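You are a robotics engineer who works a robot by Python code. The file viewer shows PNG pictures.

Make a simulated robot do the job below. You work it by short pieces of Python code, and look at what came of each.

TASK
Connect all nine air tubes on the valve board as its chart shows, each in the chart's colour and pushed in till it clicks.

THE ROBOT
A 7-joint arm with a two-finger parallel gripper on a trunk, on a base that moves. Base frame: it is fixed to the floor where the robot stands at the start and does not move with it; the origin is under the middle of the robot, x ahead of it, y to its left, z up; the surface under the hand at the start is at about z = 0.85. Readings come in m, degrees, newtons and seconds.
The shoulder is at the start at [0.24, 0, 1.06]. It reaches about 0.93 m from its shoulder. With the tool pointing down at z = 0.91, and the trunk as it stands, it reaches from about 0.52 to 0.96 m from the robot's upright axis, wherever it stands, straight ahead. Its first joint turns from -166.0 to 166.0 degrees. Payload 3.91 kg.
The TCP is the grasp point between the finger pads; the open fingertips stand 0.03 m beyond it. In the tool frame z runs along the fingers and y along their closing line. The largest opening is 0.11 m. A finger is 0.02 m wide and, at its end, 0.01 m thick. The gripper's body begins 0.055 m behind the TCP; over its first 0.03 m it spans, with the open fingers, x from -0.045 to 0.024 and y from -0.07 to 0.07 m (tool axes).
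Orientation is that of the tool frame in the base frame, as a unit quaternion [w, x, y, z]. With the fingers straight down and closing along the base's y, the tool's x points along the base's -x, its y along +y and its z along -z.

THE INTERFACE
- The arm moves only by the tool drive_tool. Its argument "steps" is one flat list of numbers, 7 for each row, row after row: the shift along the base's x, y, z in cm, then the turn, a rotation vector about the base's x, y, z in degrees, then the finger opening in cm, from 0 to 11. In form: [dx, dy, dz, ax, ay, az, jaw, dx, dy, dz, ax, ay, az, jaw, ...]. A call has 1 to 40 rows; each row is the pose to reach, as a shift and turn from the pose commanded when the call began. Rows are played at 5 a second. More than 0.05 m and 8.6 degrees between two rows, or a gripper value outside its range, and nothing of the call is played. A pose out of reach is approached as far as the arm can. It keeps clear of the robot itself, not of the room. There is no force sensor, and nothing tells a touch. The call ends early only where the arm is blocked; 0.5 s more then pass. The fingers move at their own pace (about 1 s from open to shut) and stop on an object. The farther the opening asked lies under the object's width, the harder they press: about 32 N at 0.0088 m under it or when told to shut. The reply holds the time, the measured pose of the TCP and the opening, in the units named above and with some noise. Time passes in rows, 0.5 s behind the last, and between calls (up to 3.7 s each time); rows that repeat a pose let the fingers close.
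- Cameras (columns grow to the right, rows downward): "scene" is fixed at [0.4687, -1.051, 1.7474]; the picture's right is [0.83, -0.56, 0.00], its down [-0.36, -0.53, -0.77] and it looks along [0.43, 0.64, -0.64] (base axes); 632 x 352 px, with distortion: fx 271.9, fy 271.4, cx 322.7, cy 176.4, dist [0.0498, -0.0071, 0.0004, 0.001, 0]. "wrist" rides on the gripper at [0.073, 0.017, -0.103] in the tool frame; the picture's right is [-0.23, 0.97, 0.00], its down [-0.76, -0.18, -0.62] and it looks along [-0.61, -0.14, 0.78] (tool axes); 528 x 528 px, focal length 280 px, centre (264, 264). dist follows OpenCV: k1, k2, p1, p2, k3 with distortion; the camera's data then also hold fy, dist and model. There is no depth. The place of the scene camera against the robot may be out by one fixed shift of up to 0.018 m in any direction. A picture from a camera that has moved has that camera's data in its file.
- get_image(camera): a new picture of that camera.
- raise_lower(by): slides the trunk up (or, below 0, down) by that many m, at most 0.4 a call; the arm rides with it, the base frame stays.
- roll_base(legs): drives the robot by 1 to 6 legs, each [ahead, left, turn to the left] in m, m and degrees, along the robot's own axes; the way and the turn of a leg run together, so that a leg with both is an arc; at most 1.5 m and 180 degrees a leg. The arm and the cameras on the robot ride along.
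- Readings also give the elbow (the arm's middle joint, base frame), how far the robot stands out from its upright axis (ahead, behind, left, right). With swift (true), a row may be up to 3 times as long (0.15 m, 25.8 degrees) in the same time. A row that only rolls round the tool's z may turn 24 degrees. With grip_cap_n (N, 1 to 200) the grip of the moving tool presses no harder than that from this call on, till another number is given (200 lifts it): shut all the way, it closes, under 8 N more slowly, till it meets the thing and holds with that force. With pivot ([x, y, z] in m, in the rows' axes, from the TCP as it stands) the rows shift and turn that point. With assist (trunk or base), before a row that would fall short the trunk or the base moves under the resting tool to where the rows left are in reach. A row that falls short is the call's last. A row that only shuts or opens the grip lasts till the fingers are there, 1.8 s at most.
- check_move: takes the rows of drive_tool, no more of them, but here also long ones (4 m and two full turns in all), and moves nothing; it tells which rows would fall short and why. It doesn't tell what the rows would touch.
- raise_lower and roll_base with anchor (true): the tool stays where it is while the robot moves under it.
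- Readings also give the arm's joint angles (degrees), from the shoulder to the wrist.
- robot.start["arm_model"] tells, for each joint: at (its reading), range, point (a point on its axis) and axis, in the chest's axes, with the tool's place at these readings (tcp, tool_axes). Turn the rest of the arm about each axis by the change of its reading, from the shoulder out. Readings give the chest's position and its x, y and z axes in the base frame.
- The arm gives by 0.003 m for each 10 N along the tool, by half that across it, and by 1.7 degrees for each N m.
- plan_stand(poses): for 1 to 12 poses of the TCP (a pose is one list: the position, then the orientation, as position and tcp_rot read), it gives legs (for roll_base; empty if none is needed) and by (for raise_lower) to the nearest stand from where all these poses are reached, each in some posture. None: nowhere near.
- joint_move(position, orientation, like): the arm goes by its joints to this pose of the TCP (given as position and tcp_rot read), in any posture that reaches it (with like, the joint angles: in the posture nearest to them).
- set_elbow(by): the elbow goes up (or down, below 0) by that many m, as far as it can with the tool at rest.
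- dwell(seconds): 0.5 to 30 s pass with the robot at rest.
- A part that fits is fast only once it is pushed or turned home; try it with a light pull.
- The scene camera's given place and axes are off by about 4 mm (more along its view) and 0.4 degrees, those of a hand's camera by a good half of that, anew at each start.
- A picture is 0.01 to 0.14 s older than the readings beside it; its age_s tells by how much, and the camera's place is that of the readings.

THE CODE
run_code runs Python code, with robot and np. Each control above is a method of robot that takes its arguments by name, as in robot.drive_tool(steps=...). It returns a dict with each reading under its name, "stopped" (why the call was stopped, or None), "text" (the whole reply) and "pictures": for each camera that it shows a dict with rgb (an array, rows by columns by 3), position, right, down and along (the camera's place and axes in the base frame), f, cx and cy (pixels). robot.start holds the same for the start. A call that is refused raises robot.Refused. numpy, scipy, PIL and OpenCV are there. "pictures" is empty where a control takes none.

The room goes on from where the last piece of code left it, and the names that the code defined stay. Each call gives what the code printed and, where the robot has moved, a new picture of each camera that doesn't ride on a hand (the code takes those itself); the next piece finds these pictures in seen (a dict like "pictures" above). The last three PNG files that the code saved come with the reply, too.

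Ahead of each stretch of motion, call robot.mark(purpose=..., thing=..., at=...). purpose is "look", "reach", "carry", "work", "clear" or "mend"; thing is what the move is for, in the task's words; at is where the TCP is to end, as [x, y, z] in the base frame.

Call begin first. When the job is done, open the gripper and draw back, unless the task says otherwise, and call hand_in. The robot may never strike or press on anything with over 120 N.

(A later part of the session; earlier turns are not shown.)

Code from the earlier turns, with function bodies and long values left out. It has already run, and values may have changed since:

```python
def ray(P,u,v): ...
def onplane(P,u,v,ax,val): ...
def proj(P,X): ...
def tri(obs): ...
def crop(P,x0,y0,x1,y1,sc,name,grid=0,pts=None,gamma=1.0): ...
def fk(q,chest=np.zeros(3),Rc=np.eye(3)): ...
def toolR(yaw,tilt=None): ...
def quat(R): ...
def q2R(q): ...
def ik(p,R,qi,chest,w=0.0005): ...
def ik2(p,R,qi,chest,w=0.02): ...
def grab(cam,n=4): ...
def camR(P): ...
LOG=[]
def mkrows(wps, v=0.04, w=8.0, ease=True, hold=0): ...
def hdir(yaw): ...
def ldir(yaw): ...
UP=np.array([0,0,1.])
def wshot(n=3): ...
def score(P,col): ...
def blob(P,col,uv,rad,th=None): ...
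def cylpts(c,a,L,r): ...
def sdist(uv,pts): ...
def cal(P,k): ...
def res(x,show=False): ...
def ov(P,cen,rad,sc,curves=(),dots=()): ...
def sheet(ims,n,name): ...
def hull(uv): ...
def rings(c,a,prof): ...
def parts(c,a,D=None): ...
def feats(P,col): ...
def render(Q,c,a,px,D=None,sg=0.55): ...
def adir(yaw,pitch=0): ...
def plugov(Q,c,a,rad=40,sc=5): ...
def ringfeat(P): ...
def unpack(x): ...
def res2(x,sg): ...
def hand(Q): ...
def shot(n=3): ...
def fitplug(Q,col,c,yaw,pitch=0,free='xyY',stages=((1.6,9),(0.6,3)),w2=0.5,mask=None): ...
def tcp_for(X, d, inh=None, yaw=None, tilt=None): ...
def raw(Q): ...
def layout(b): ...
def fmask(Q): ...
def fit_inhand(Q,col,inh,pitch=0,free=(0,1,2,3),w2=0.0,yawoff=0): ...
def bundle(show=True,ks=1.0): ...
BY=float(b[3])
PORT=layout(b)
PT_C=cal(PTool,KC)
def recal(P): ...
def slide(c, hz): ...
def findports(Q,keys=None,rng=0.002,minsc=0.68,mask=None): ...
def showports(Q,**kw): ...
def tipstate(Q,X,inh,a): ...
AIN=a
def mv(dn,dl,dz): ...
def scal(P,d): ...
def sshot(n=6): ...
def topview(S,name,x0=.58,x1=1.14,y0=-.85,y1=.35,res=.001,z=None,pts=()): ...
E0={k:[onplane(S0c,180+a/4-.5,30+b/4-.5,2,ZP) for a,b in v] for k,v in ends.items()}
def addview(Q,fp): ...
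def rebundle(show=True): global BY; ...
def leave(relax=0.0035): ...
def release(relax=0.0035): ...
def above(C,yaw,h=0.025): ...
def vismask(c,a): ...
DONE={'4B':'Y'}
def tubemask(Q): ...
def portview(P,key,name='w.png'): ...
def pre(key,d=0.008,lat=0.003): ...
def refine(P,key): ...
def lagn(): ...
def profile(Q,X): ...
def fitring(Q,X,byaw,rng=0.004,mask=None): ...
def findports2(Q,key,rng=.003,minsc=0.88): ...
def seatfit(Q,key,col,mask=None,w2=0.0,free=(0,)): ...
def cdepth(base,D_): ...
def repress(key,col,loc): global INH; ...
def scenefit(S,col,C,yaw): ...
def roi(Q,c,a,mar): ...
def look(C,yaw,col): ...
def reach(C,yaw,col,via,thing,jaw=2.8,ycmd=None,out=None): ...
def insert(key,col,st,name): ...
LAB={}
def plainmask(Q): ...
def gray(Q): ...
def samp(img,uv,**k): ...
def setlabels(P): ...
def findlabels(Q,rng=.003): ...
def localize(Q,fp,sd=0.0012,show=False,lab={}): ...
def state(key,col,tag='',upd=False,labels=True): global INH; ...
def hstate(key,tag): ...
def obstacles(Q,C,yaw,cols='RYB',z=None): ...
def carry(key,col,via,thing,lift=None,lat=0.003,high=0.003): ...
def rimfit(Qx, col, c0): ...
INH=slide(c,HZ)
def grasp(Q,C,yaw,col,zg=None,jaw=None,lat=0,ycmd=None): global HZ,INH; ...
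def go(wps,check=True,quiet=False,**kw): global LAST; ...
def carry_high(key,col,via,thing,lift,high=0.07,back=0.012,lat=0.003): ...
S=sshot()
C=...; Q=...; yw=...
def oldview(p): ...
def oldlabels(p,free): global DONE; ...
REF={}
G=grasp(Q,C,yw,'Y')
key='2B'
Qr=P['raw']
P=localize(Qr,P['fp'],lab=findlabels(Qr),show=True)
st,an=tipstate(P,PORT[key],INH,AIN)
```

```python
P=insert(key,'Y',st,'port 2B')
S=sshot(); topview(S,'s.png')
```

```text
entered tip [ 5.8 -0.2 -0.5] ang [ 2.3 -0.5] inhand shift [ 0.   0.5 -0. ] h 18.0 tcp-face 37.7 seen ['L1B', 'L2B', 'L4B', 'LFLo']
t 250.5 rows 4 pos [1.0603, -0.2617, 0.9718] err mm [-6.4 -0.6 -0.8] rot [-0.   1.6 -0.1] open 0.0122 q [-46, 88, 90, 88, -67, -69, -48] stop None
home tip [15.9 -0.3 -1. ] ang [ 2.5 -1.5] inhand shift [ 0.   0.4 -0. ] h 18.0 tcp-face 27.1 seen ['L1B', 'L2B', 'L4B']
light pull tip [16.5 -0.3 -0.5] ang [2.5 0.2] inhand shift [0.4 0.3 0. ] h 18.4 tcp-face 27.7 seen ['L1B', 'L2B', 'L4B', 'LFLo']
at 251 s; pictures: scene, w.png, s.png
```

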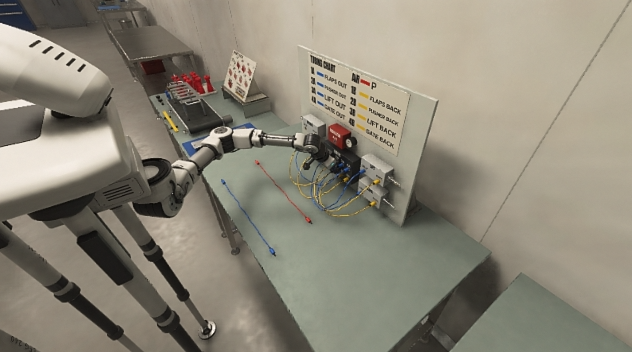

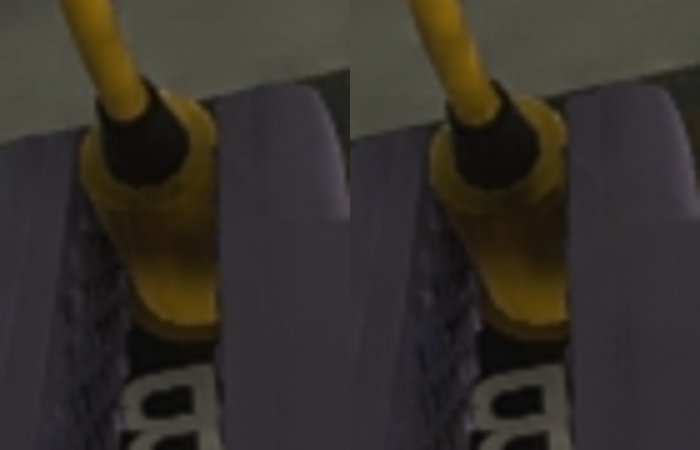

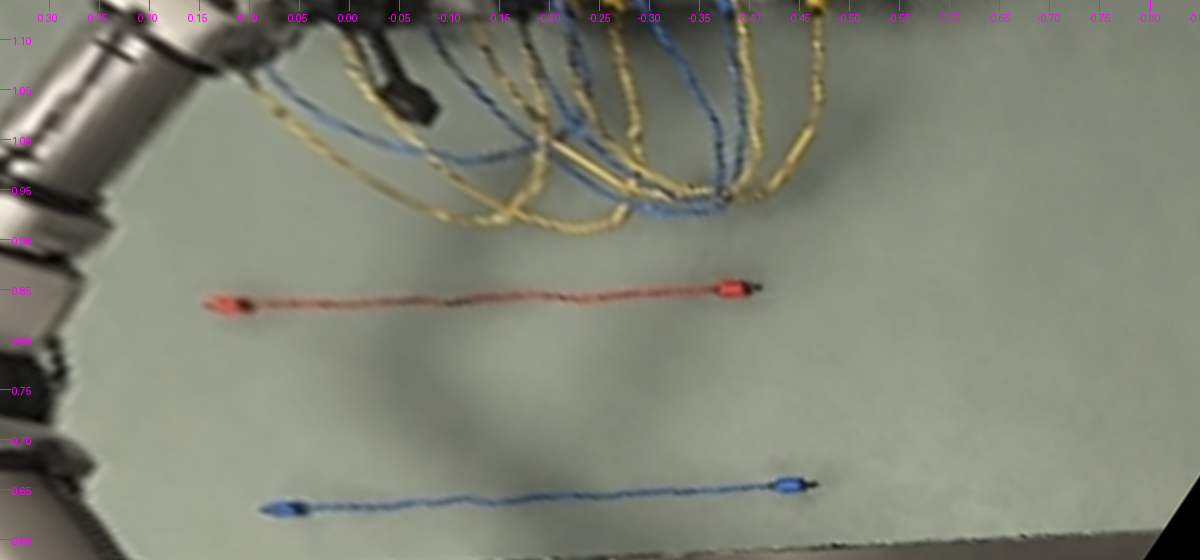

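```python
HZ=0.0262
release(0.0027)
Q,C,yw,e=reach(E0['B1'][0]+[0,0.002,0],92.7,'B',[dict(p=np.array([0.84,-0.15,1.09]),yaw=42)],'blue tube',out=-hdir(BY)*0.022+UP*0.085)
obstacles(Q,C,yw)
```

```text
t 256.9 rows 22 pos [0.6339, 0.0544, 0.9044] err mm [ 0.6  0.5 -0.3] rot [ 0.  -0.3 -0.3] open 0.0283 q [-110, 91, 105, 133, -53, -93, -119] stop None
plug [0.632  0.0671 0.8547] 92.1 e 0.21 moved [-0.5 -3.3  0. ]
nearest edges (right,left) mm {}
at 257 s; pictures: scene, w.png
```

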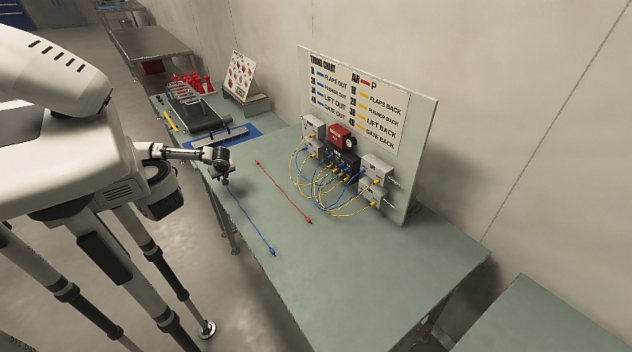

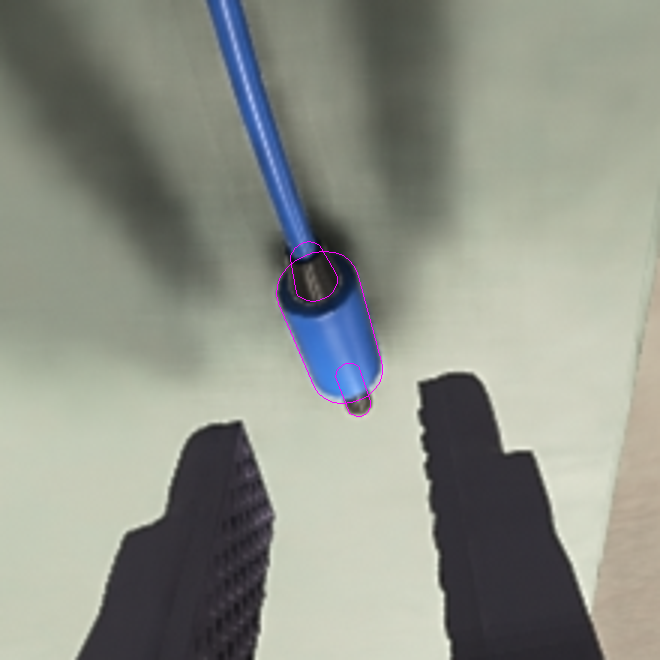

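```python
G=grasp(Q,C,yw,'B')
key='PUo'
P,st=carry(key,'B',[dict(p=np.array([0.81,0.03,1.06]),yaw=50)],'blue tube to PUSHER OUT',lift=np.array([0.006,-0.002,0.045]))
```

```text
t 258.8 rows 1 pos [0.6318, 0.0491, 0.8802] err mm [-0.2 -1.3  0.2] rot [ 0.3 -0.  -0.3] open 0.0126 q [-109, 89, 110, 133, -48, -91, -120] stop None
dz -0.5 in hand (h,l,z) mm [ 20.4   0.  -26.2] free [ 18.6   0.3 -25.2] pitch,yaw [-2.4 -0.2] e 0.26
t 262.7 rows 17 pos [1.022, -0.0072, 1.0791] err mm [ 1.7 -1.   0.1] rot [ 0.  -0.2 -0.2] open 0.0125 q [-68, 94, 82, 80, -84, -69, -16] stop None
 tip [-7.5  1.9 -0.5] ang [2.7 0. ] inhand shift [-0.3  0.1  0. ] h 20.1 tcp-face 53.4 seen ['P', 'PUo']
at 263 s; pictures: scene, g.png, w.png
```

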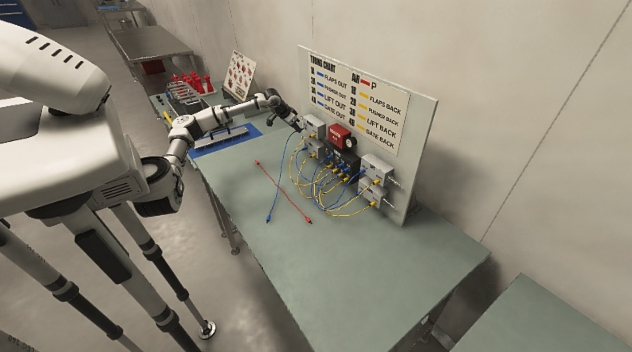

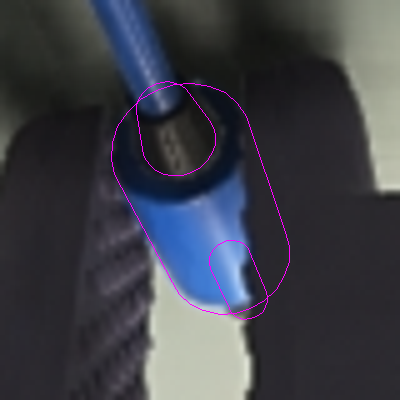

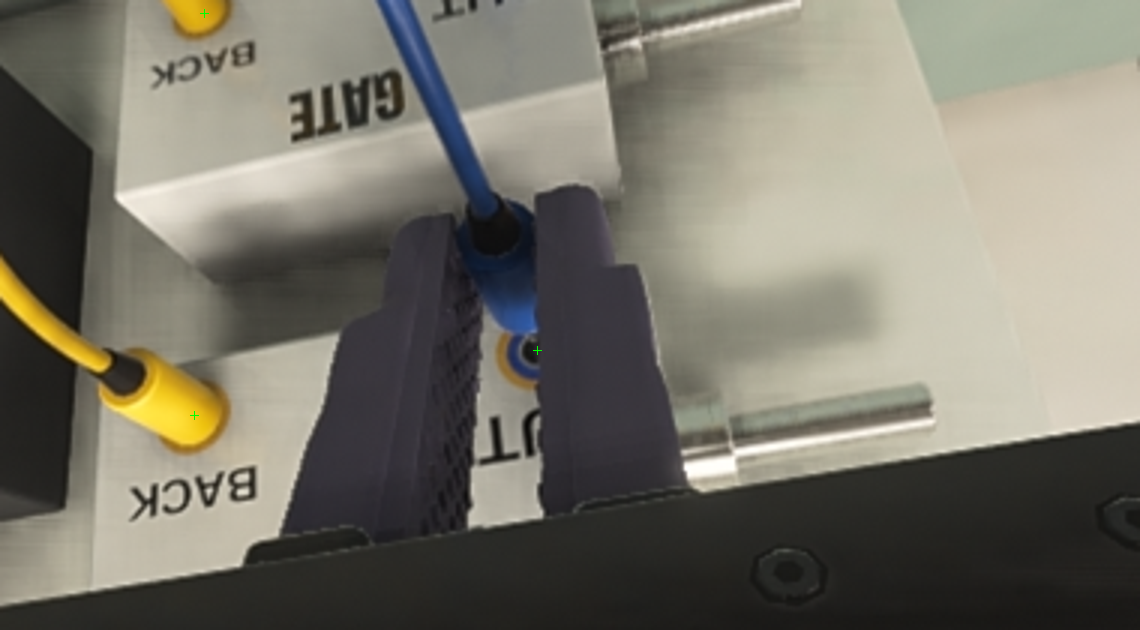

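```python
P=insert(key,'B',st,'PUSHER OUT')
S=sshot(); topview(S,'s.png')
```

```text
entered tip [ 6.8  0.2 -0.5] ang [ 2.7 -0.3] inhand shift [0.7 0.  0. ] h 21.1 tcp-face 39.9 seen ['P', 'LP', 'LGAb', 'LGAo', 'LPUb', 'LPUo']
t 265.5 rows 4 pos [1.046, -0.0077, 1.0788] err mm [-6.4 -1.2 -0.4] rot [-0.3  1.3 -0.2] open 0.0125 q [-63, 95, 82, 72, -86, -70, -13] stop None
home tip [16.5  0.  -1.3] ang [ 2.6 -1.3] inhand shift [-0.4  0.1  0. ] h 20.0 tcp-face 28.6 seen ['P', 'LP', 'LGAb', 'LGAo', 'LPUb', 'LPUo']
light pull tip [15.9  0.1 -0.7] ang [ 2.7 -0.1] inhand shift [-0.7  0.  -0. ] h 19.7 tcp-face 29.5 seen ['P', 'LP', 'LGAb', 'LGAo', 'LPUb', 'LPUo']
at 266 s; pictures: scene, w.png, s.png
```

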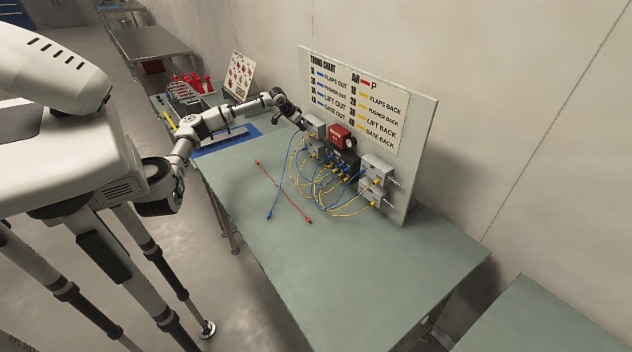

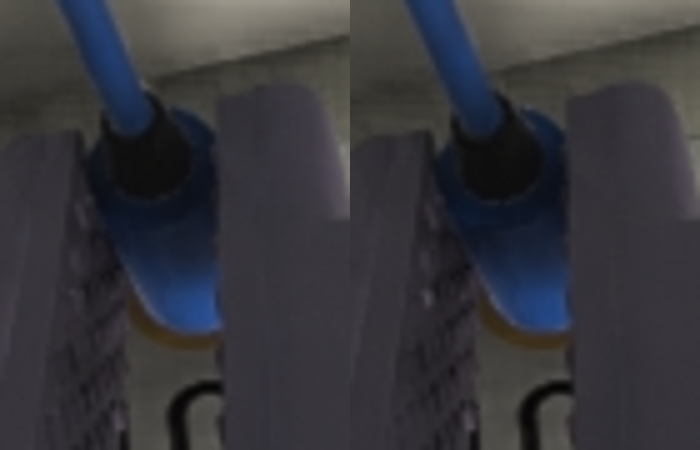

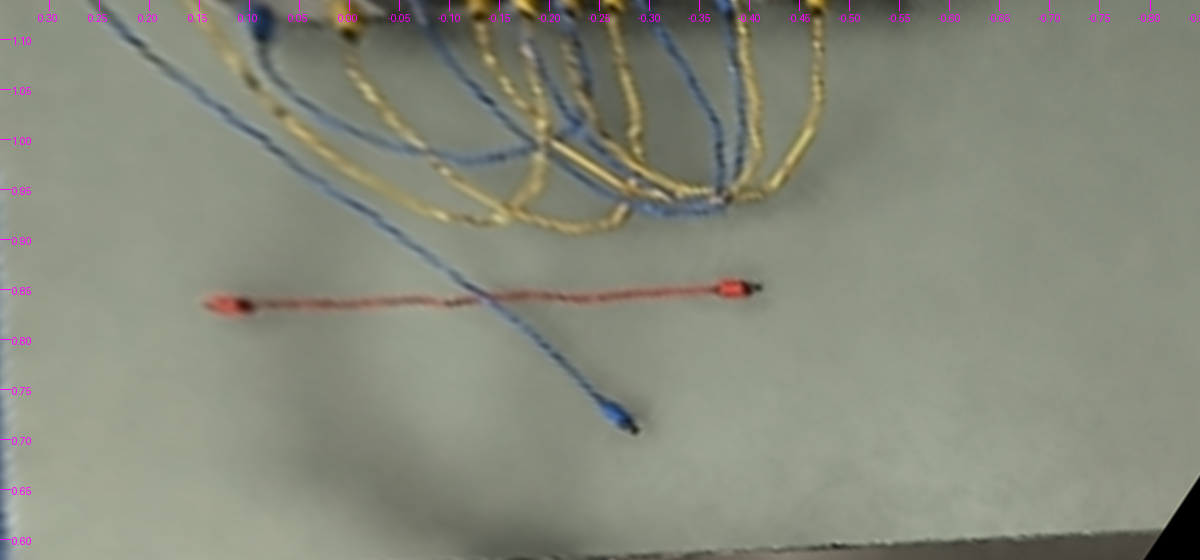

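```python
HZ=0.0262
C=scenefit(S,'B',(0.726,-0.267),-133); print(C)
release(0.0027)
Q,C,yw,e=reach(C,-134.,'B',[dict(p=np.array([0.87,-0.14,1.10]),yaw=-64)],'free end of the blue tube',out=-hdir(BY)*0.028+UP*0.04)
obstacles(Q,C,yw); print(fitplug(Q,'B',C,yw,free='xyYP',w2=0.3))
```

```text
[ 0.72551084 -0.26655061  0.85469608]
t 272.8 rows 27 pos [0.7375, -0.2534, 0.9032] err mm [ 0.5  1.3 -1.5] rot [-0.   0.1 -0.2] open 0.0285 q [-75, 73, 93, 116, -105, -96, 90] stop None
plug [ 0.7252 -0.2636  0.8547] -132.1 e 0.18 moved [-0.3  2.9  0. ]
nearest edges (right,left) mm {}
(array([ 0.7253545 , -0.26351413,  0.85469608]), np.float64(-132.28978097250396), np.float64(-1.3392858574540805), np.float64(0.19794947414116607))
at 273 s; pictures: scene, w.png
```

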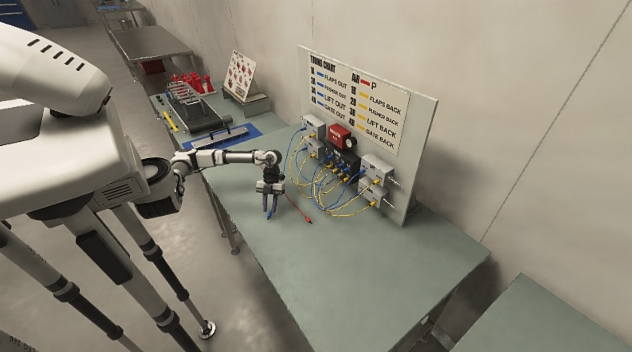

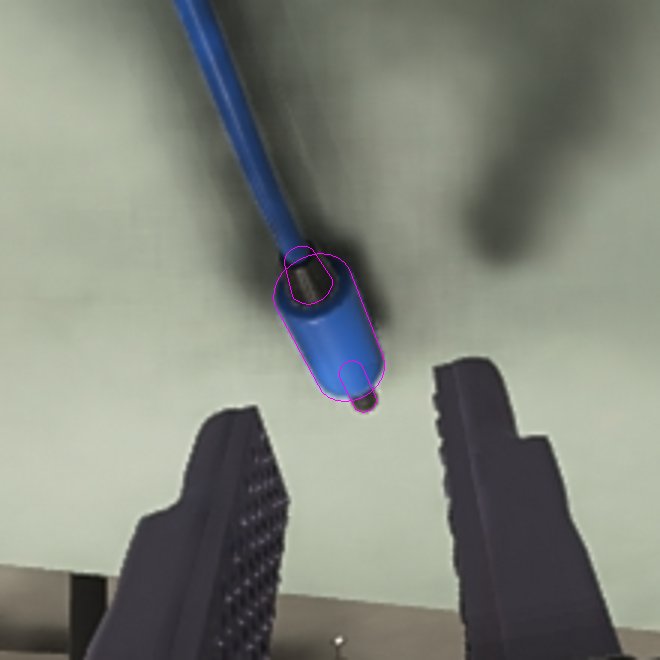

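```python
G=grasp(Q,C,yw,'B')
key='2A'
P,st=carry(key,'B',[dict(p=np.array([0.87,-0.28,1.07]),yaw=-60)],'blue tube to port 2A',lift=np.array([0.008,0.006,0.045]),high=0.025)
LAB.clear(); LAB.update(REF); Qr=P['raw']; P=localize(Qr,P['fp'],lab=findlabels(Qr),show=True); P['raw']=Qr
st,an=tipstate(P,PORT[key],INH,AIN); print(st*1000); setlabels(P); portview(P,key)
```

```text
t 274.8 rows 1 pos [0.7371, -0.2513, 0.8801] err mm [1.1 0.6 0.1] rot [-0.1  0.2 -0. ] open 0.0127 q [-76, 71, 95, 116, -102, -94, 90] stop None
dz -0.4 in hand (h,l,z) mm [ 18.7  -0.1 -26.2] free [ 18.5  -0.  -26.1] pitch,yaw [-1.2  0.5] e 0.27
t 280.0 rows 24 pos [1.0351, -0.2609, 1.0276] err mm [ 0.9 -0.7 -0.5] rot [ 0.   0.4 -0.2] open 0.0127 q [-50, 97, 91, 95, -73, -69, -52] stop None
 tip [-7.1  2.2 -0.3] ang [ 2.5 -0.3] inhand shift [-0.   0.2  0. ] h 18.7 tcp-face 51.4 seen ['2A', 'P']
  seen ['2A', 'P', 'L1B', 'L1A', 'L2B', 'L2A', 'L4B', 'LP', 'LFLo', 'L3B', 'L4A', 'LGAb'] shift [-0.3 -0.4 -0.7] max res 0.8
[-7.11813392  2.23529561 -0.28361349]
at 280 s; pictures: scene, g.png, w.png
```

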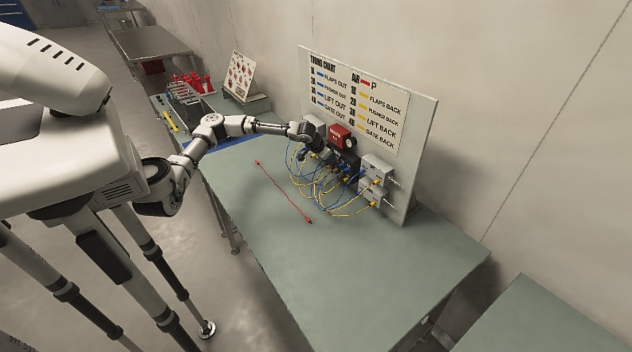

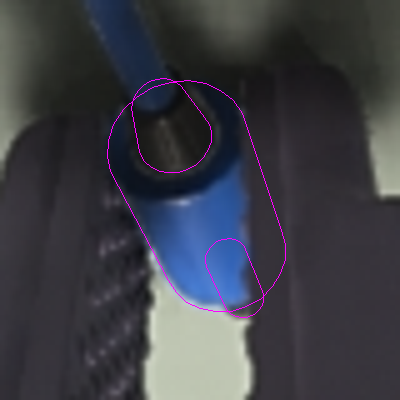

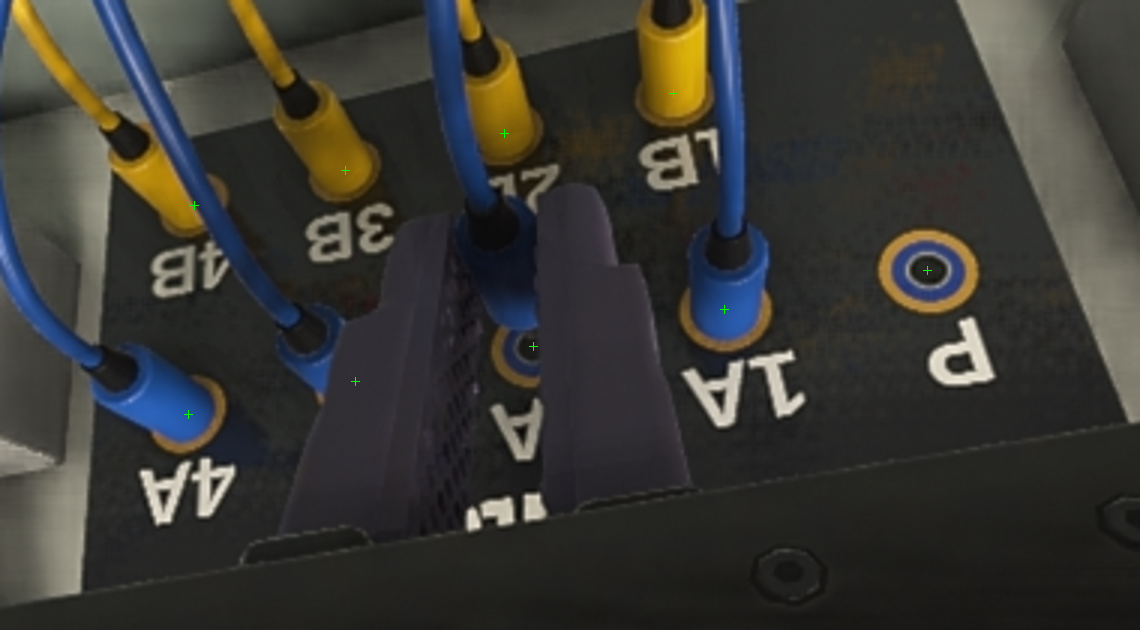

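```python
P=insert(key,'B',st,'port 2A')
S=sshot(); topview(S,'s.png')
```

```text
entered tip [ 5.9  0.1 -0.8] ang [ 2.4 -0.4] inhand shift [ 0.2  0.2 -0. ] h 18.9 tcp-face 38.6 seen ['P', 'L1B', 'L1A', 'L2A', 'L3B', 'L4B', 'L4A', 'LP']
t 282.2 rows 4 pos [1.0583, -0.2623, 1.0293] err mm [-7.5 -1.3  1.2] rot [ 0.2  1.  -0. ] open 0.0127 q [-46, 96, 91, 88, -74, -68, -49] stop None
home tip [15.5 -0.1 -0.9] ang [ 2.6 -0.9] inhand shift [-0.6  0.2  0. ] h 18.1 tcp-face 27.9 seen ['P', 'L1B', 'L1A', 'L2A', 'L3B', 'L4B', 'L4A', 'LP']
light pull tip [15.5 -0.1 -0.8] ang [2.5 0.3] inhand shift [-0.6  0.3  0. ] h 18.1 tcp-face 28.5 seen ['P', 'L1B', 'L1A', 'L2A', 'L3B', 'L4B', 'L4A', 'LP']
at 283 s; pictures: scene, w.png, s.png
```

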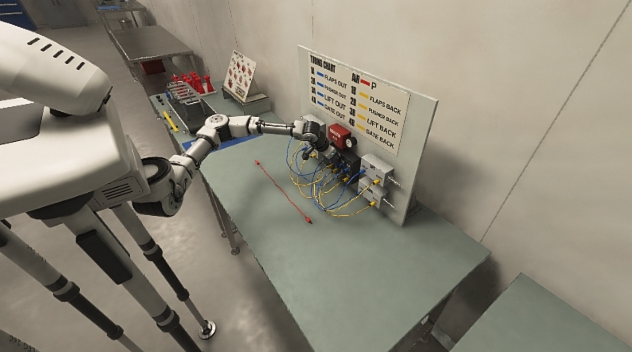

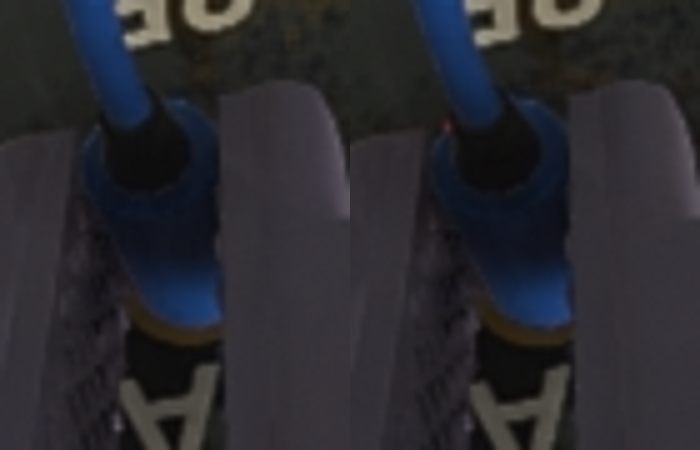

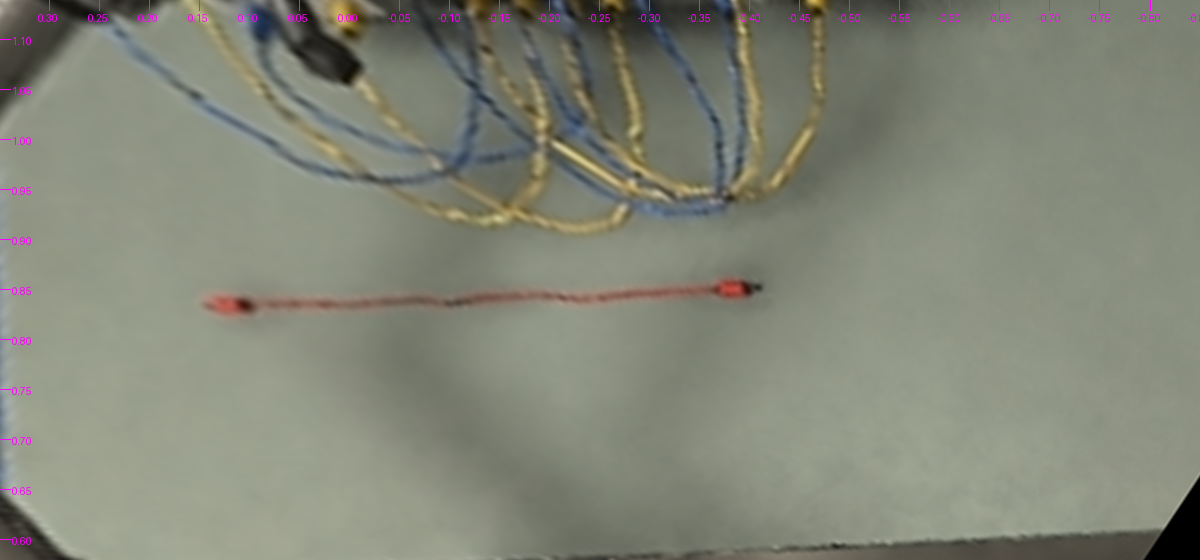

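```python
HZ=0.0262
release(0.0027)
Q,C,yw,e=reach(E0['R'][0]+[0,0.002,0],92.3,'R',[dict(p=np.array([0.91,-0.09,1.12]),yaw=42),dict(p=np.array([0.838,0.085,1.03]),yaw=85)],'red tube',out=-hdir(BY)*0.025+UP*0.05)
obstacles(Q,C,yw)
```

```text
t 288.1 rows 20 pos [0.8349, 0.1046, 0.9032] err mm [ 0.5 -1.1 -1.5] rot [-0.1  0.1  0. ] open 0.0277 q [-79, 93, 105, 95, -62, -86, -113] stop None
plug [0.8362 0.1255 0.8547] 91.6 e 0.18 moved [2.4 3.3 0. ]
nearest edges (right,left) mm {}
at 288 s; pictures: scene, w.png
```

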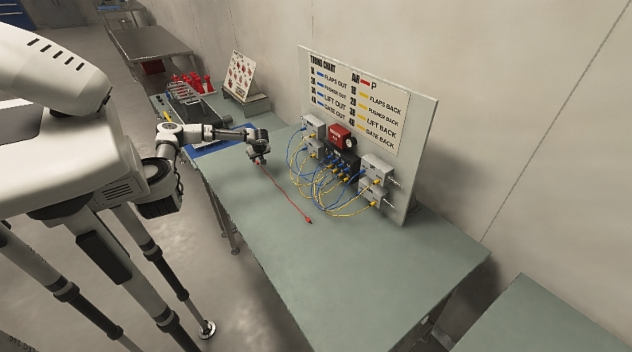

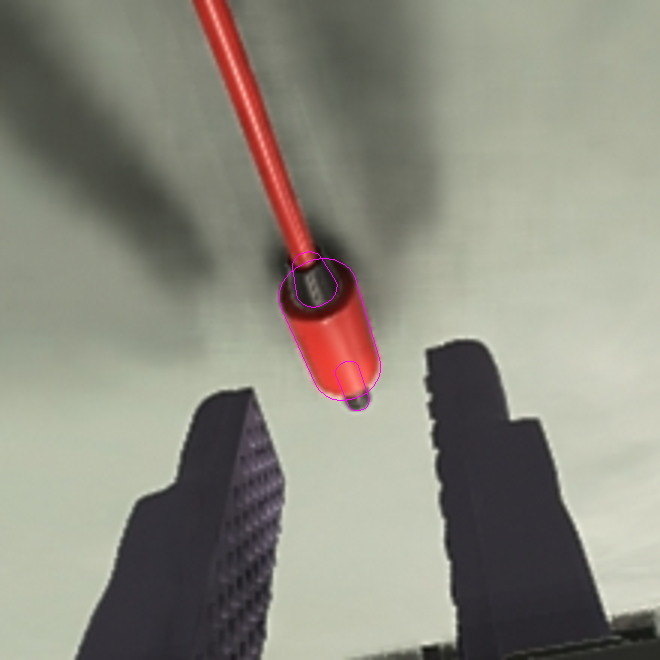

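```python
G=grasp(Q,C,yw,'R')
key='P'
P,st=carry_high(key,'R',[dict(p=np.array([0.865,-0.02,1.105]),yaw=52)],'red tube to port P',lift=np.array([0.0,-0.012,0.06]),high=0.06,back=0.025)
LAB.clear(); LAB.update(REF); Qr=P['raw']; P=localize(Qr,P['fp'],lab=findlabels(Qr),show=True); P['raw']=Qr
st,an=tipstate(P,PORT[key],INH,AIN); print(st*1000); setlabels(P); portview(P,key)
```

```text
t 290.7 rows 1 pos [0.8385, 0.1094, 0.8827] err mm [ 2.4 -0.2  2.7] rot [-0.2  0.   0.2] open 0.0125 q [-78, 90, 107, 93, -60, -84, -112] stop None
dz 0.8 in hand (h,l,z) mm [ 14.8   0.1 -26.2] free [ 15.8  -0.1 -26.8] pitch,yaw [-1.   0.4] e 0.21
t 295.1 rows 21 pos [1.0354, -0.182, 1.0279] err mm [ 1.1 -1.4 -0.2] rot [-0.2  0.3 -0. ] open 0.0125 q [-58, 96, 90, 93, -76, -66, -43] stop None
 tip [-6.8  1.1 -0. ] ang [ 2.6 -0.1] inhand shift [-0.   0.2 -0. ] h 14.8 tcp-face 47.3 seen ['P']
  seen ['P', 'L1B', 'L2B', 'L2A', 'L3A', 'L4B', 'LP', 'L3B', 'L4A', 'LGAb'] shift [-0.1 -0.4  0.4] max res 0.7
[-7.03300631  1.17934254  0.0986517 ]
at 295 s; pictures: scene, g.png, w.png
```

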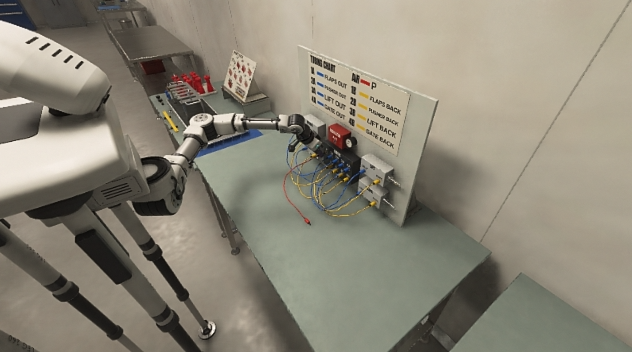

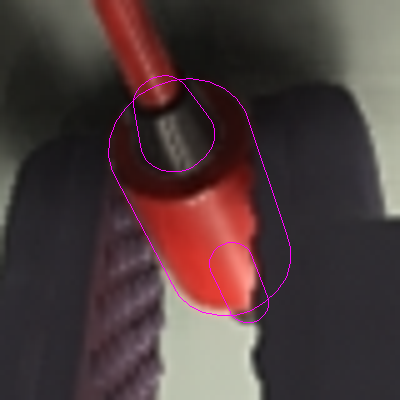

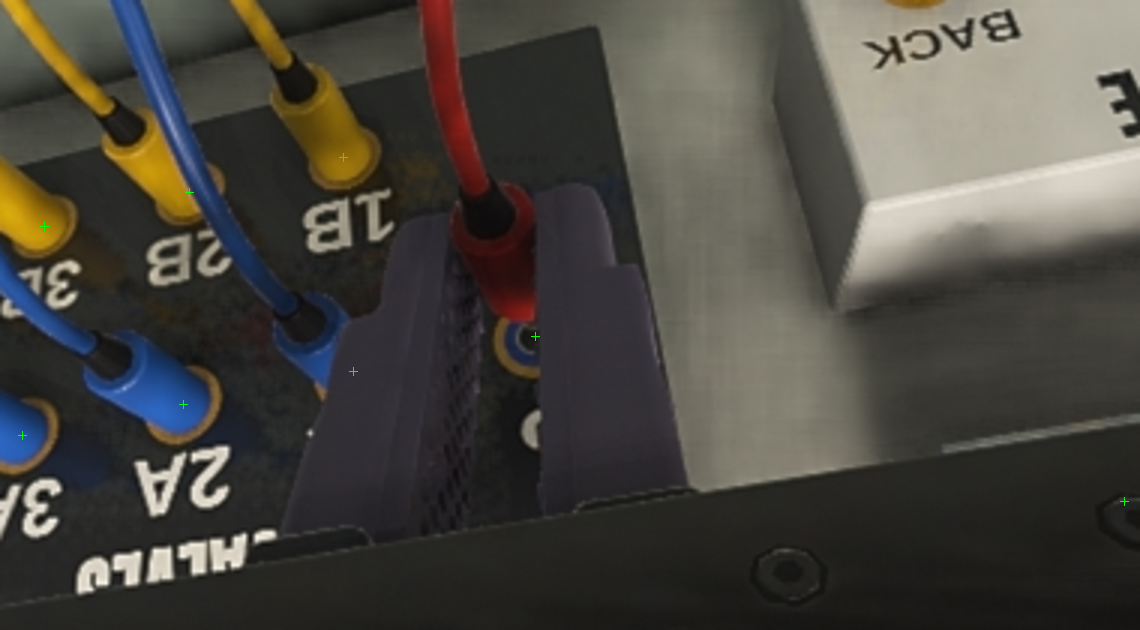

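```python
HZ=0.0266
x,c,a,e=fit_inhand(P['raw'],'R',INH,free=(0,1,2)); INH=slide(c,HZ); st,an=tipstate(P,PORT[key],INH,AIN); print(st*1000)
P=insert(key,'R',st,'port P')
S=sshot(); topview(S,'s.png')
```

```text
[-6.39005681  1.2354039  -0.3030361 ]
entered tip [ 5.5 -0.5 -0.6] ang [ 2.5 -0.5] inhand shift [0.2 0.  0. ] h 15.6 tcp-face 35.7 seen ['L1B', 'L2B', 'L2A', 'L3B', 'L3A', 'L4B', 'L4A', 'LP', 'LGAb']
t 297.1 rows 4 pos [1.0573, -0.1826, 1.0291] err mm [-7.9 -2.2  1. ] rot [-0.1  1.3  0. ] open 0.0125 q [-53, 95, 90, 86, -77, -66, -39] stop None
home tip [15.7 -0.4 -0.9] ang [ 2.4 -1.3] inhand shift [0.3 0.1 0. ] h 15.7 tcp-face 25.2 seen ['L1B', 'L2B', 'L2A', 'L3B', 'L3A', 'L4B', 'L4A', 'LP', 'LGAb']
light pull tip [15.5 -0.2 -0.6] ang [2.6 0. ] inhand shift [ 0.3  0.1 -0. ] h 15.8 tcp-face 26.0 seen ['L1B', 'L2B', 'L2A', 'L3B', 'L3A', 'L4B', 'L4A', 'LP', 'LGAb']
at 298 s; pictures: scene, w.png, s.png
```

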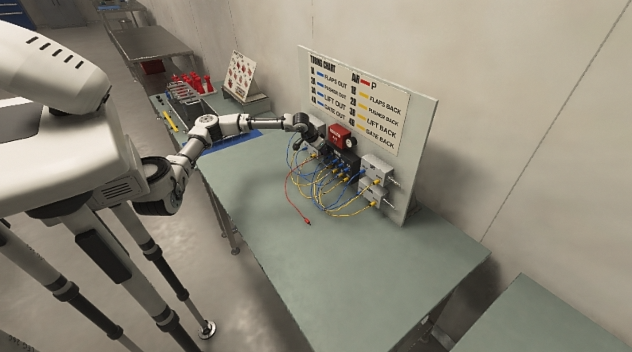

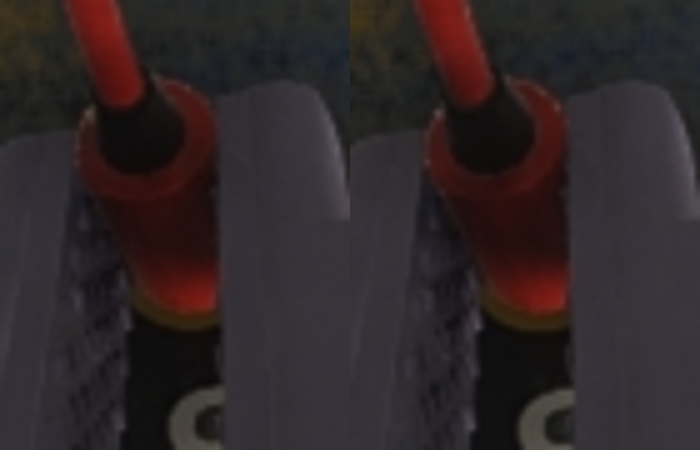

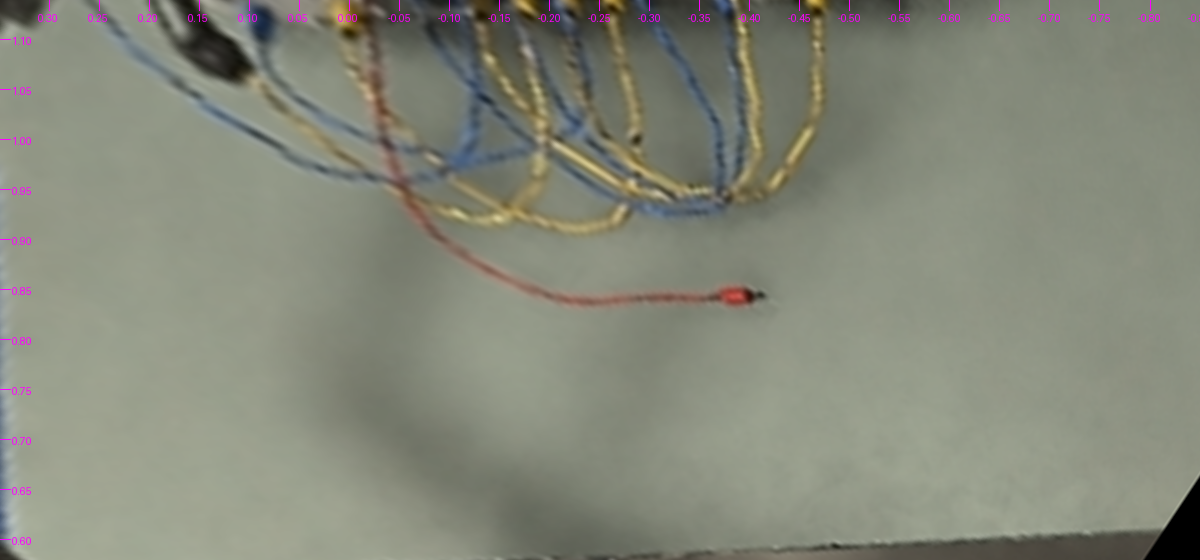

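```python
HZ=0.0262
C=scenefit(S,'R',(0.845,-0.387),-89); print(C)
release(0.0027)
Q,C,yw,e=reach(C,-89.,'R',[dict(p=np.array([0.91,-0.29,1.11]),yaw=-45),dict(p=np.array([0.838,-0.365,1.03]),yaw=-84)],'free end of the red tube',out=-hdir(BY)*0.025+UP*0.05)
obstacles(Q,C,yw); crop(sshot(),260,130,400,250,8,'s.png')
```

```text
[ 0.84434138 -0.38686722  0.85469608]
t 303.5 rows 22 pos [0.8435, -0.3704, 0.9028] err mm [-0.6 -0.  -1.9] rot [ 0.1  0.  -0.1] open 0.0274 q [-61, 74, 93, 112, -94, -69, 41] stop None
plug [ 0.8444 -0.3855  0.8547] -88.3 e 0.15 moved [0.1 1.3 0. ]
nearest edges (right,left) mm {}
at 304 s; pictures: scene, w.png, s.png
```

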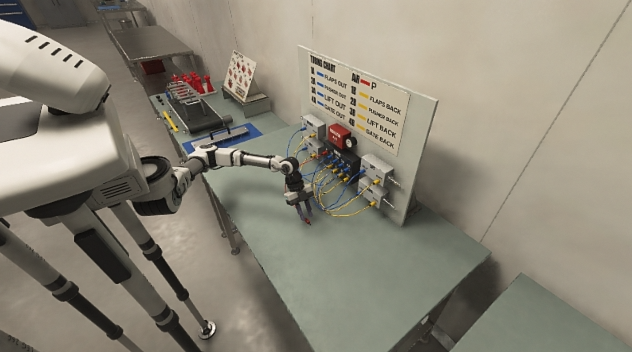

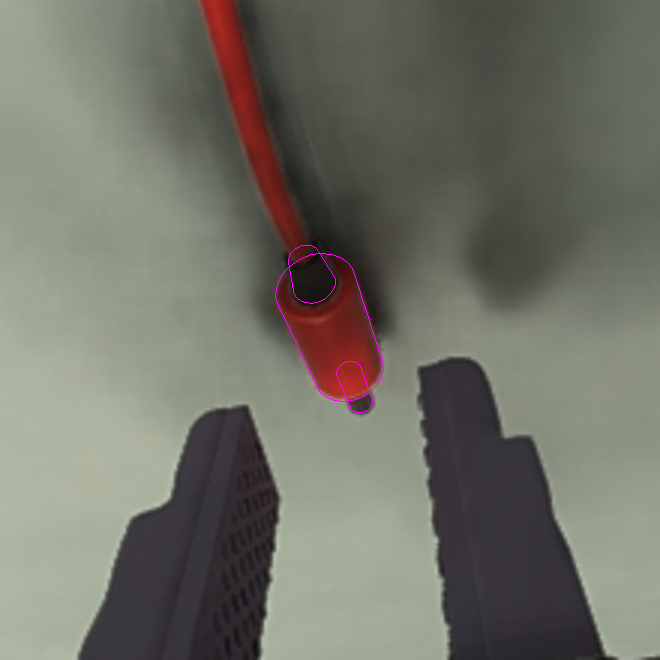

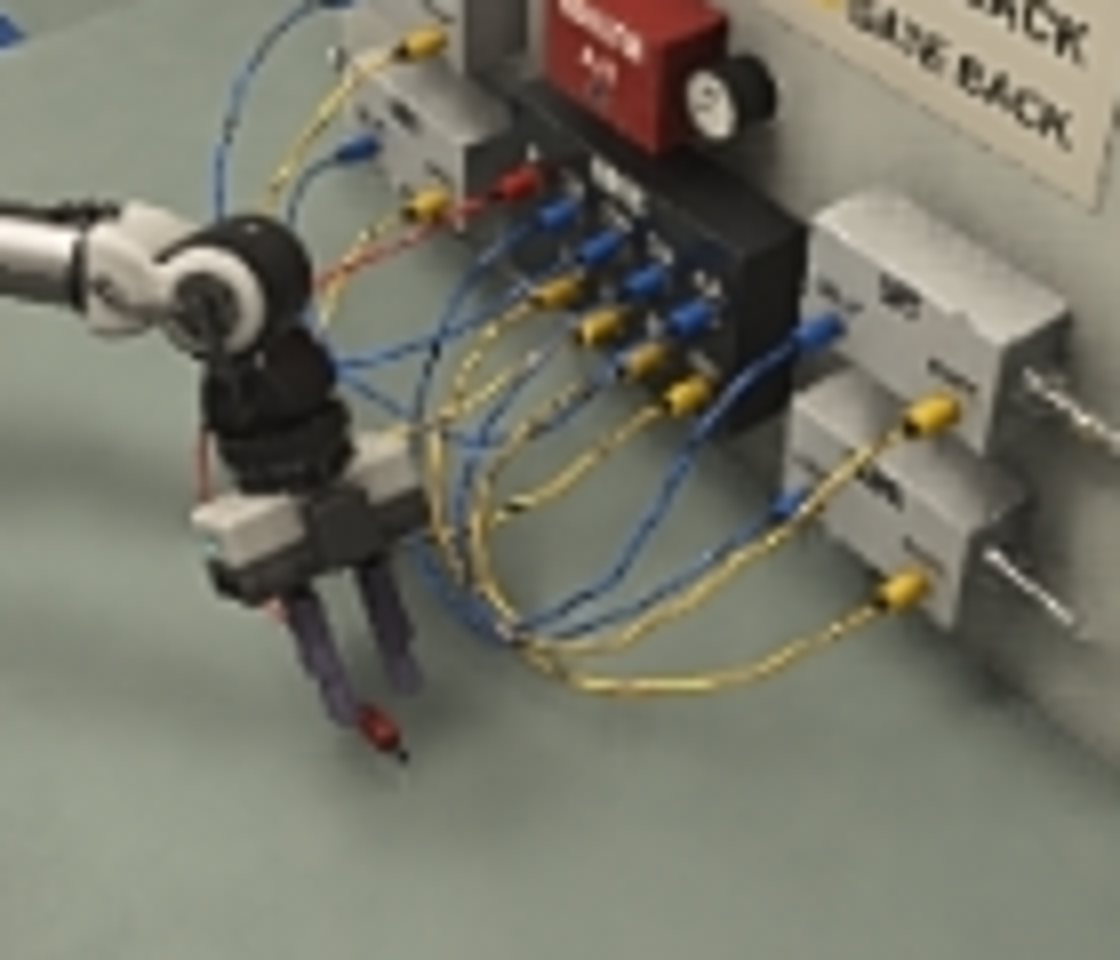

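```python
G=grasp(Q,C,yw,'R')
_fi=fit_inhand
def fit_inhand(Q,col,inh,**k):   # red plug on the red regulator: keep the pose found at the grasp
    return np.r_[inh,0,0],np.array(inh),AIN,0
key='AIR'
P,st=carry(key,'R',[dict(p=np.array([0.86,-0.345,1.07]),yaw=-55)],'red tube to AIR',lift=np.array([-0.015,0,0.06]),lat=0.0035,high=0.004)
LAB.clear(); LAB.update(REF); Qr=P['raw']; P=localize(Qr,P['fp'],lab=findlabels(Qr),show=True); P['raw']=Qr
st,an=tipstate(P,PORT[key],INH,AIN); print(st*1000); setlabels(P)
print({k:(np.round(v[0]*1000,1).tolist(),round(v[2],2),round(v[3],2)) for k,v in findports2(P,key).items()})
crop(P,0,0,528,360,2.2,'w.png',0,pts=[proj(P,PORT[k])[0] for k in PORT]); plugov(dict(PT_C,rgb=Qr['rgb']),INH,AIN,45,8).save('g2.png')
```

```text
t 305.3 rows 1 pos [0.8423, -0.3695, 0.881] err mm [-1.6 -0.3  1. ] rot [-0.2  0.  -0.3] open 0.0128 q [-61, 73, 96, 112, -92, -67, 42] stop None
dz -0.2 in hand (h,l,z) mm [ 15.5  -0.1 -26.2] free [ 14.5   0.  -25.6] pitch,yaw [0.1 0.4] e 0.18
t 309.4 rows 18 pos [1.0367, -0.2402, 1.1181] err mm [ 0.3 -0.6 -0.8] rot [0.3 0.2 0.1] open 0.0128 q [-51, 102, 83, 91, -80, -74, -46] stop None
 tip [-7.9  2.  -1.1] ang [2.7 0. ] inhand shift [-0.  0.  0.] h 15.5 tcp-face 49.1 seen ['AIR']
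  seen ['AIR', 'L1B', 'L1A', 'L2B', 'L2A', 'L3A', 'L4B', 'LP', 'L3B', 'L4A', 'LGAb'] shift [-1.3 -2.3 -0.5] max res 1.7
[-8.80853343  1.69345313 -0.91632868]
{'AIR': ([0.0, -0.5, -0.2], np.float64(0.99), np.float64(0.33))}
at 309 s; pictures: scene, g.png, w.png, g2.png
```

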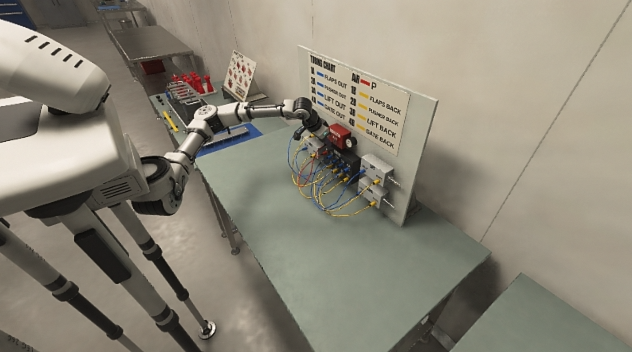

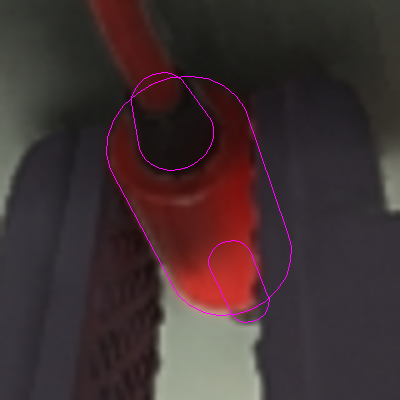

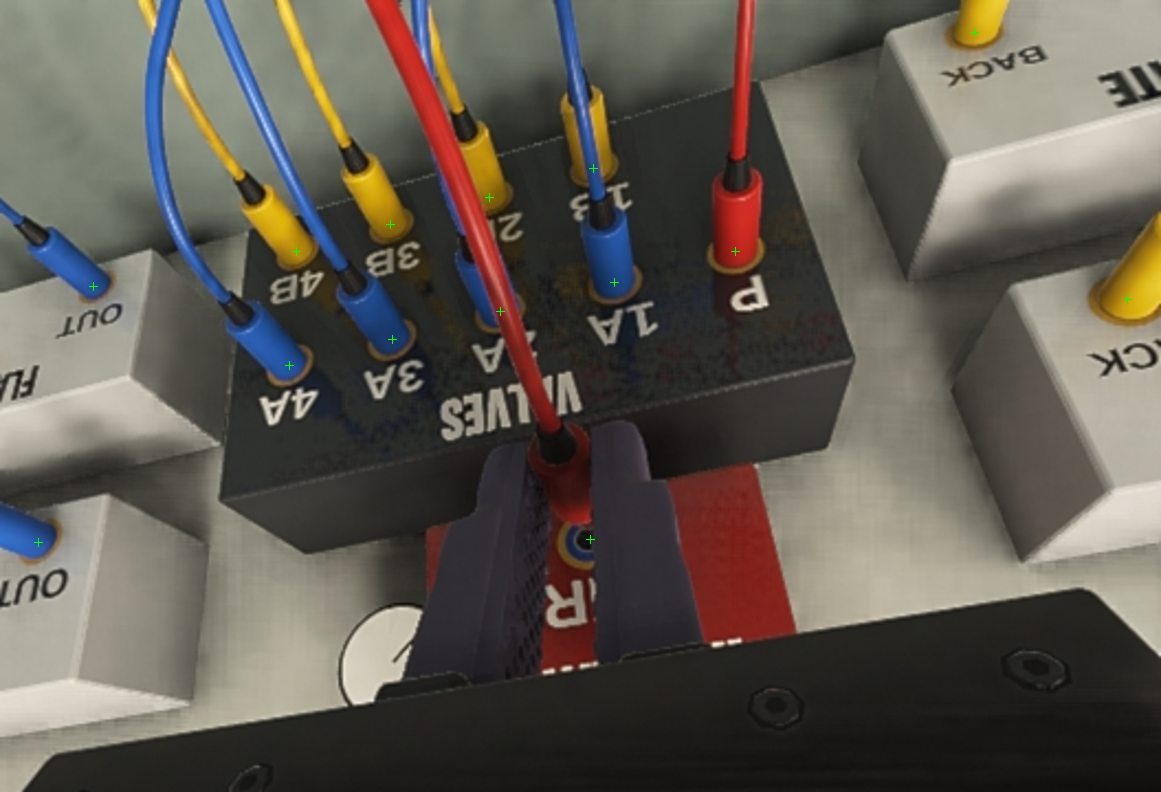

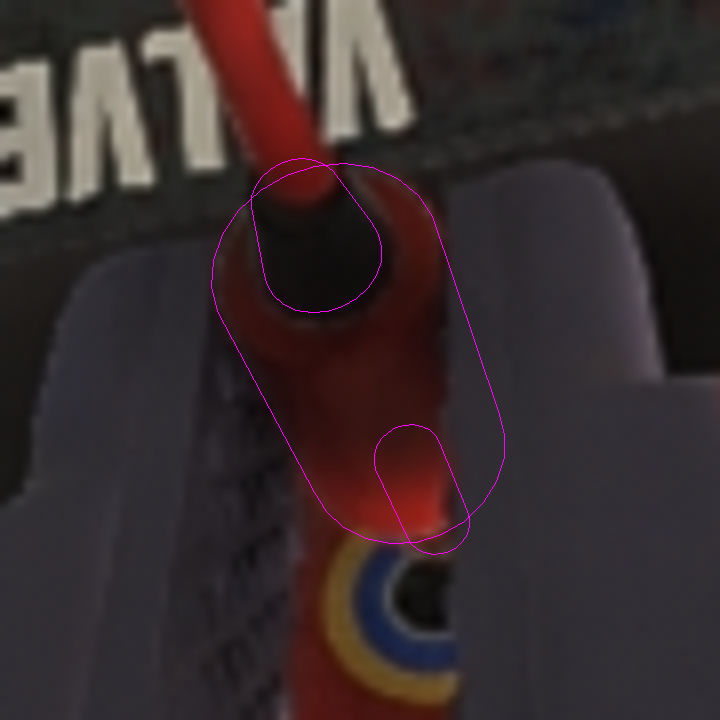

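```python
PORT['AIR']=PORT['AIR']+findports2(P,key)['AIR'][0]; st,an=tipstate(P,PORT[key],INH,AIN); print(st*1000)
P=insert(key,'R',st,'AIR')
```

```text
[-8.80853343  2.15481754 -0.71718002]
entered tip [ 6.4  0.6 -0. ] ang [ 2.8 -0.1] inhand shift [-0.  0.  0.] h 15.5 tcp-face 34.8 seen ['L1B', 'L1A', 'L2A', 'L3B', 'L3A', 'L4A', 'LP', 'LPUb']
t 311.7 rows 4 pos [1.0599, -0.2422, 1.1196] err mm [-9.9 -2.   0.3] rot [-0.   1.6 -0.1] open 0.0128 q [-47, 101, 83, 84, -81, -76, -42] stop None
home tip [14.9  0.7 -0.2] ang [ 2.6 -1.6] inhand shift [-0.  0.  0.] h 15.5 tcp-face 25.5 seen ['L1B', 'L1A', 'L2A', 'L3B', 'L3A', 'L4A', 'LP', 'LPUb']
light pull tip [14.2  0.8 -0. ] ang [2.7 0.1] inhand shift [-0.  0.  0.] h 15.5 tcp-face 27.1 seen ['L1B', 'L1A', 'L2A', 'L3B', 'L3A', 'L4A', 'LP', 'LPUb']
Traceback (most recent call last):
  File "code98", line 3, in <module>
    P=insert(key,'R',st,'AIR')
  File "code50", line 26, in insert
    if s2[0]<s1[0]-0.0007: raise RuntimeError('came out')
                           ^^^^^^^^^^^^^^^^^^^^^^^^^^^^^^
RuntimeError: came out
at 313 s; pictures: scene, w.png
```

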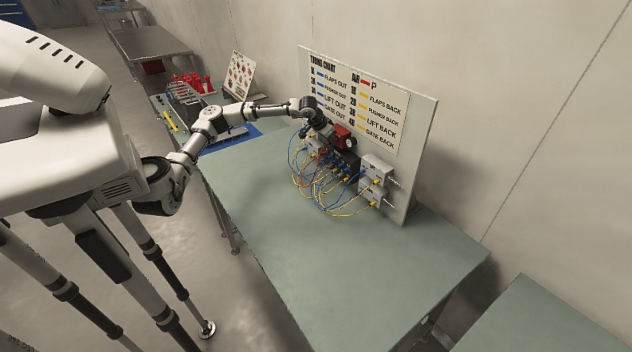

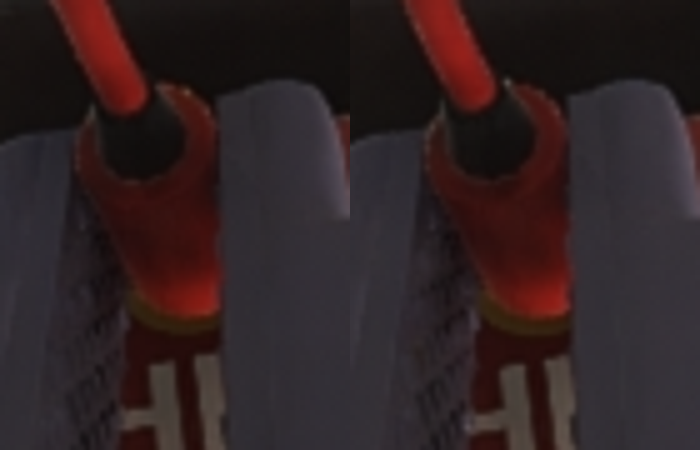

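```python
def prof_(L,u0=259,u1=264):
    a=L['rgb'][228:250,u0:u1].astype(float).mean(1); return a
def edges(L):
    a=prof_(L); t=np.linspace(0,len(a)-1,211); from scipy.interpolate import CubicSpline
    r=CubicSpline(np.arange(len(a)),a[:,0])(t); g=CubicSpline(np.arange(len(a)),a[:,1])(t)
    dr=np.gradient(r); dg=np.gradient(g); i=np.argmin(dr[60:130])+60; j=np.argmin(dg[i+15:i+70])+i+15
    return round(228+t[i],1),round(228+t[j],1),round(t[j]-t[i],1)
Lp=[L for L in LOG if abs(L['cmd']['p'][2]-1.028)<.002 and abs(L['cmd']['p'][1]+.181)<.003][-2:]
for nm,L in zip(['P home','P pull','AIR home','AIR pull'],Lp+LOG[-2:]): print(nm,edges(L))
print(lagn())
sheet([crop(L,240,220,280,255,14,None,gamma=0.6) for L in Lp+LOG[-2:]],2,'w.png')
```

```text
P home (np.float64(240.4), np.float64(246.9), np.float64(6.5))
P pull (np.float64(240.6), np.float64(243.7), np.float64(3.1))
AIR home (np.float64(237.7), np.float64(241.4), np.float64(3.7))
AIR pull (np.float64(238.0), np.float64(241.6), np.float64(3.6))
-0.001386057755898333
at 313 s; pictures: w.png
```

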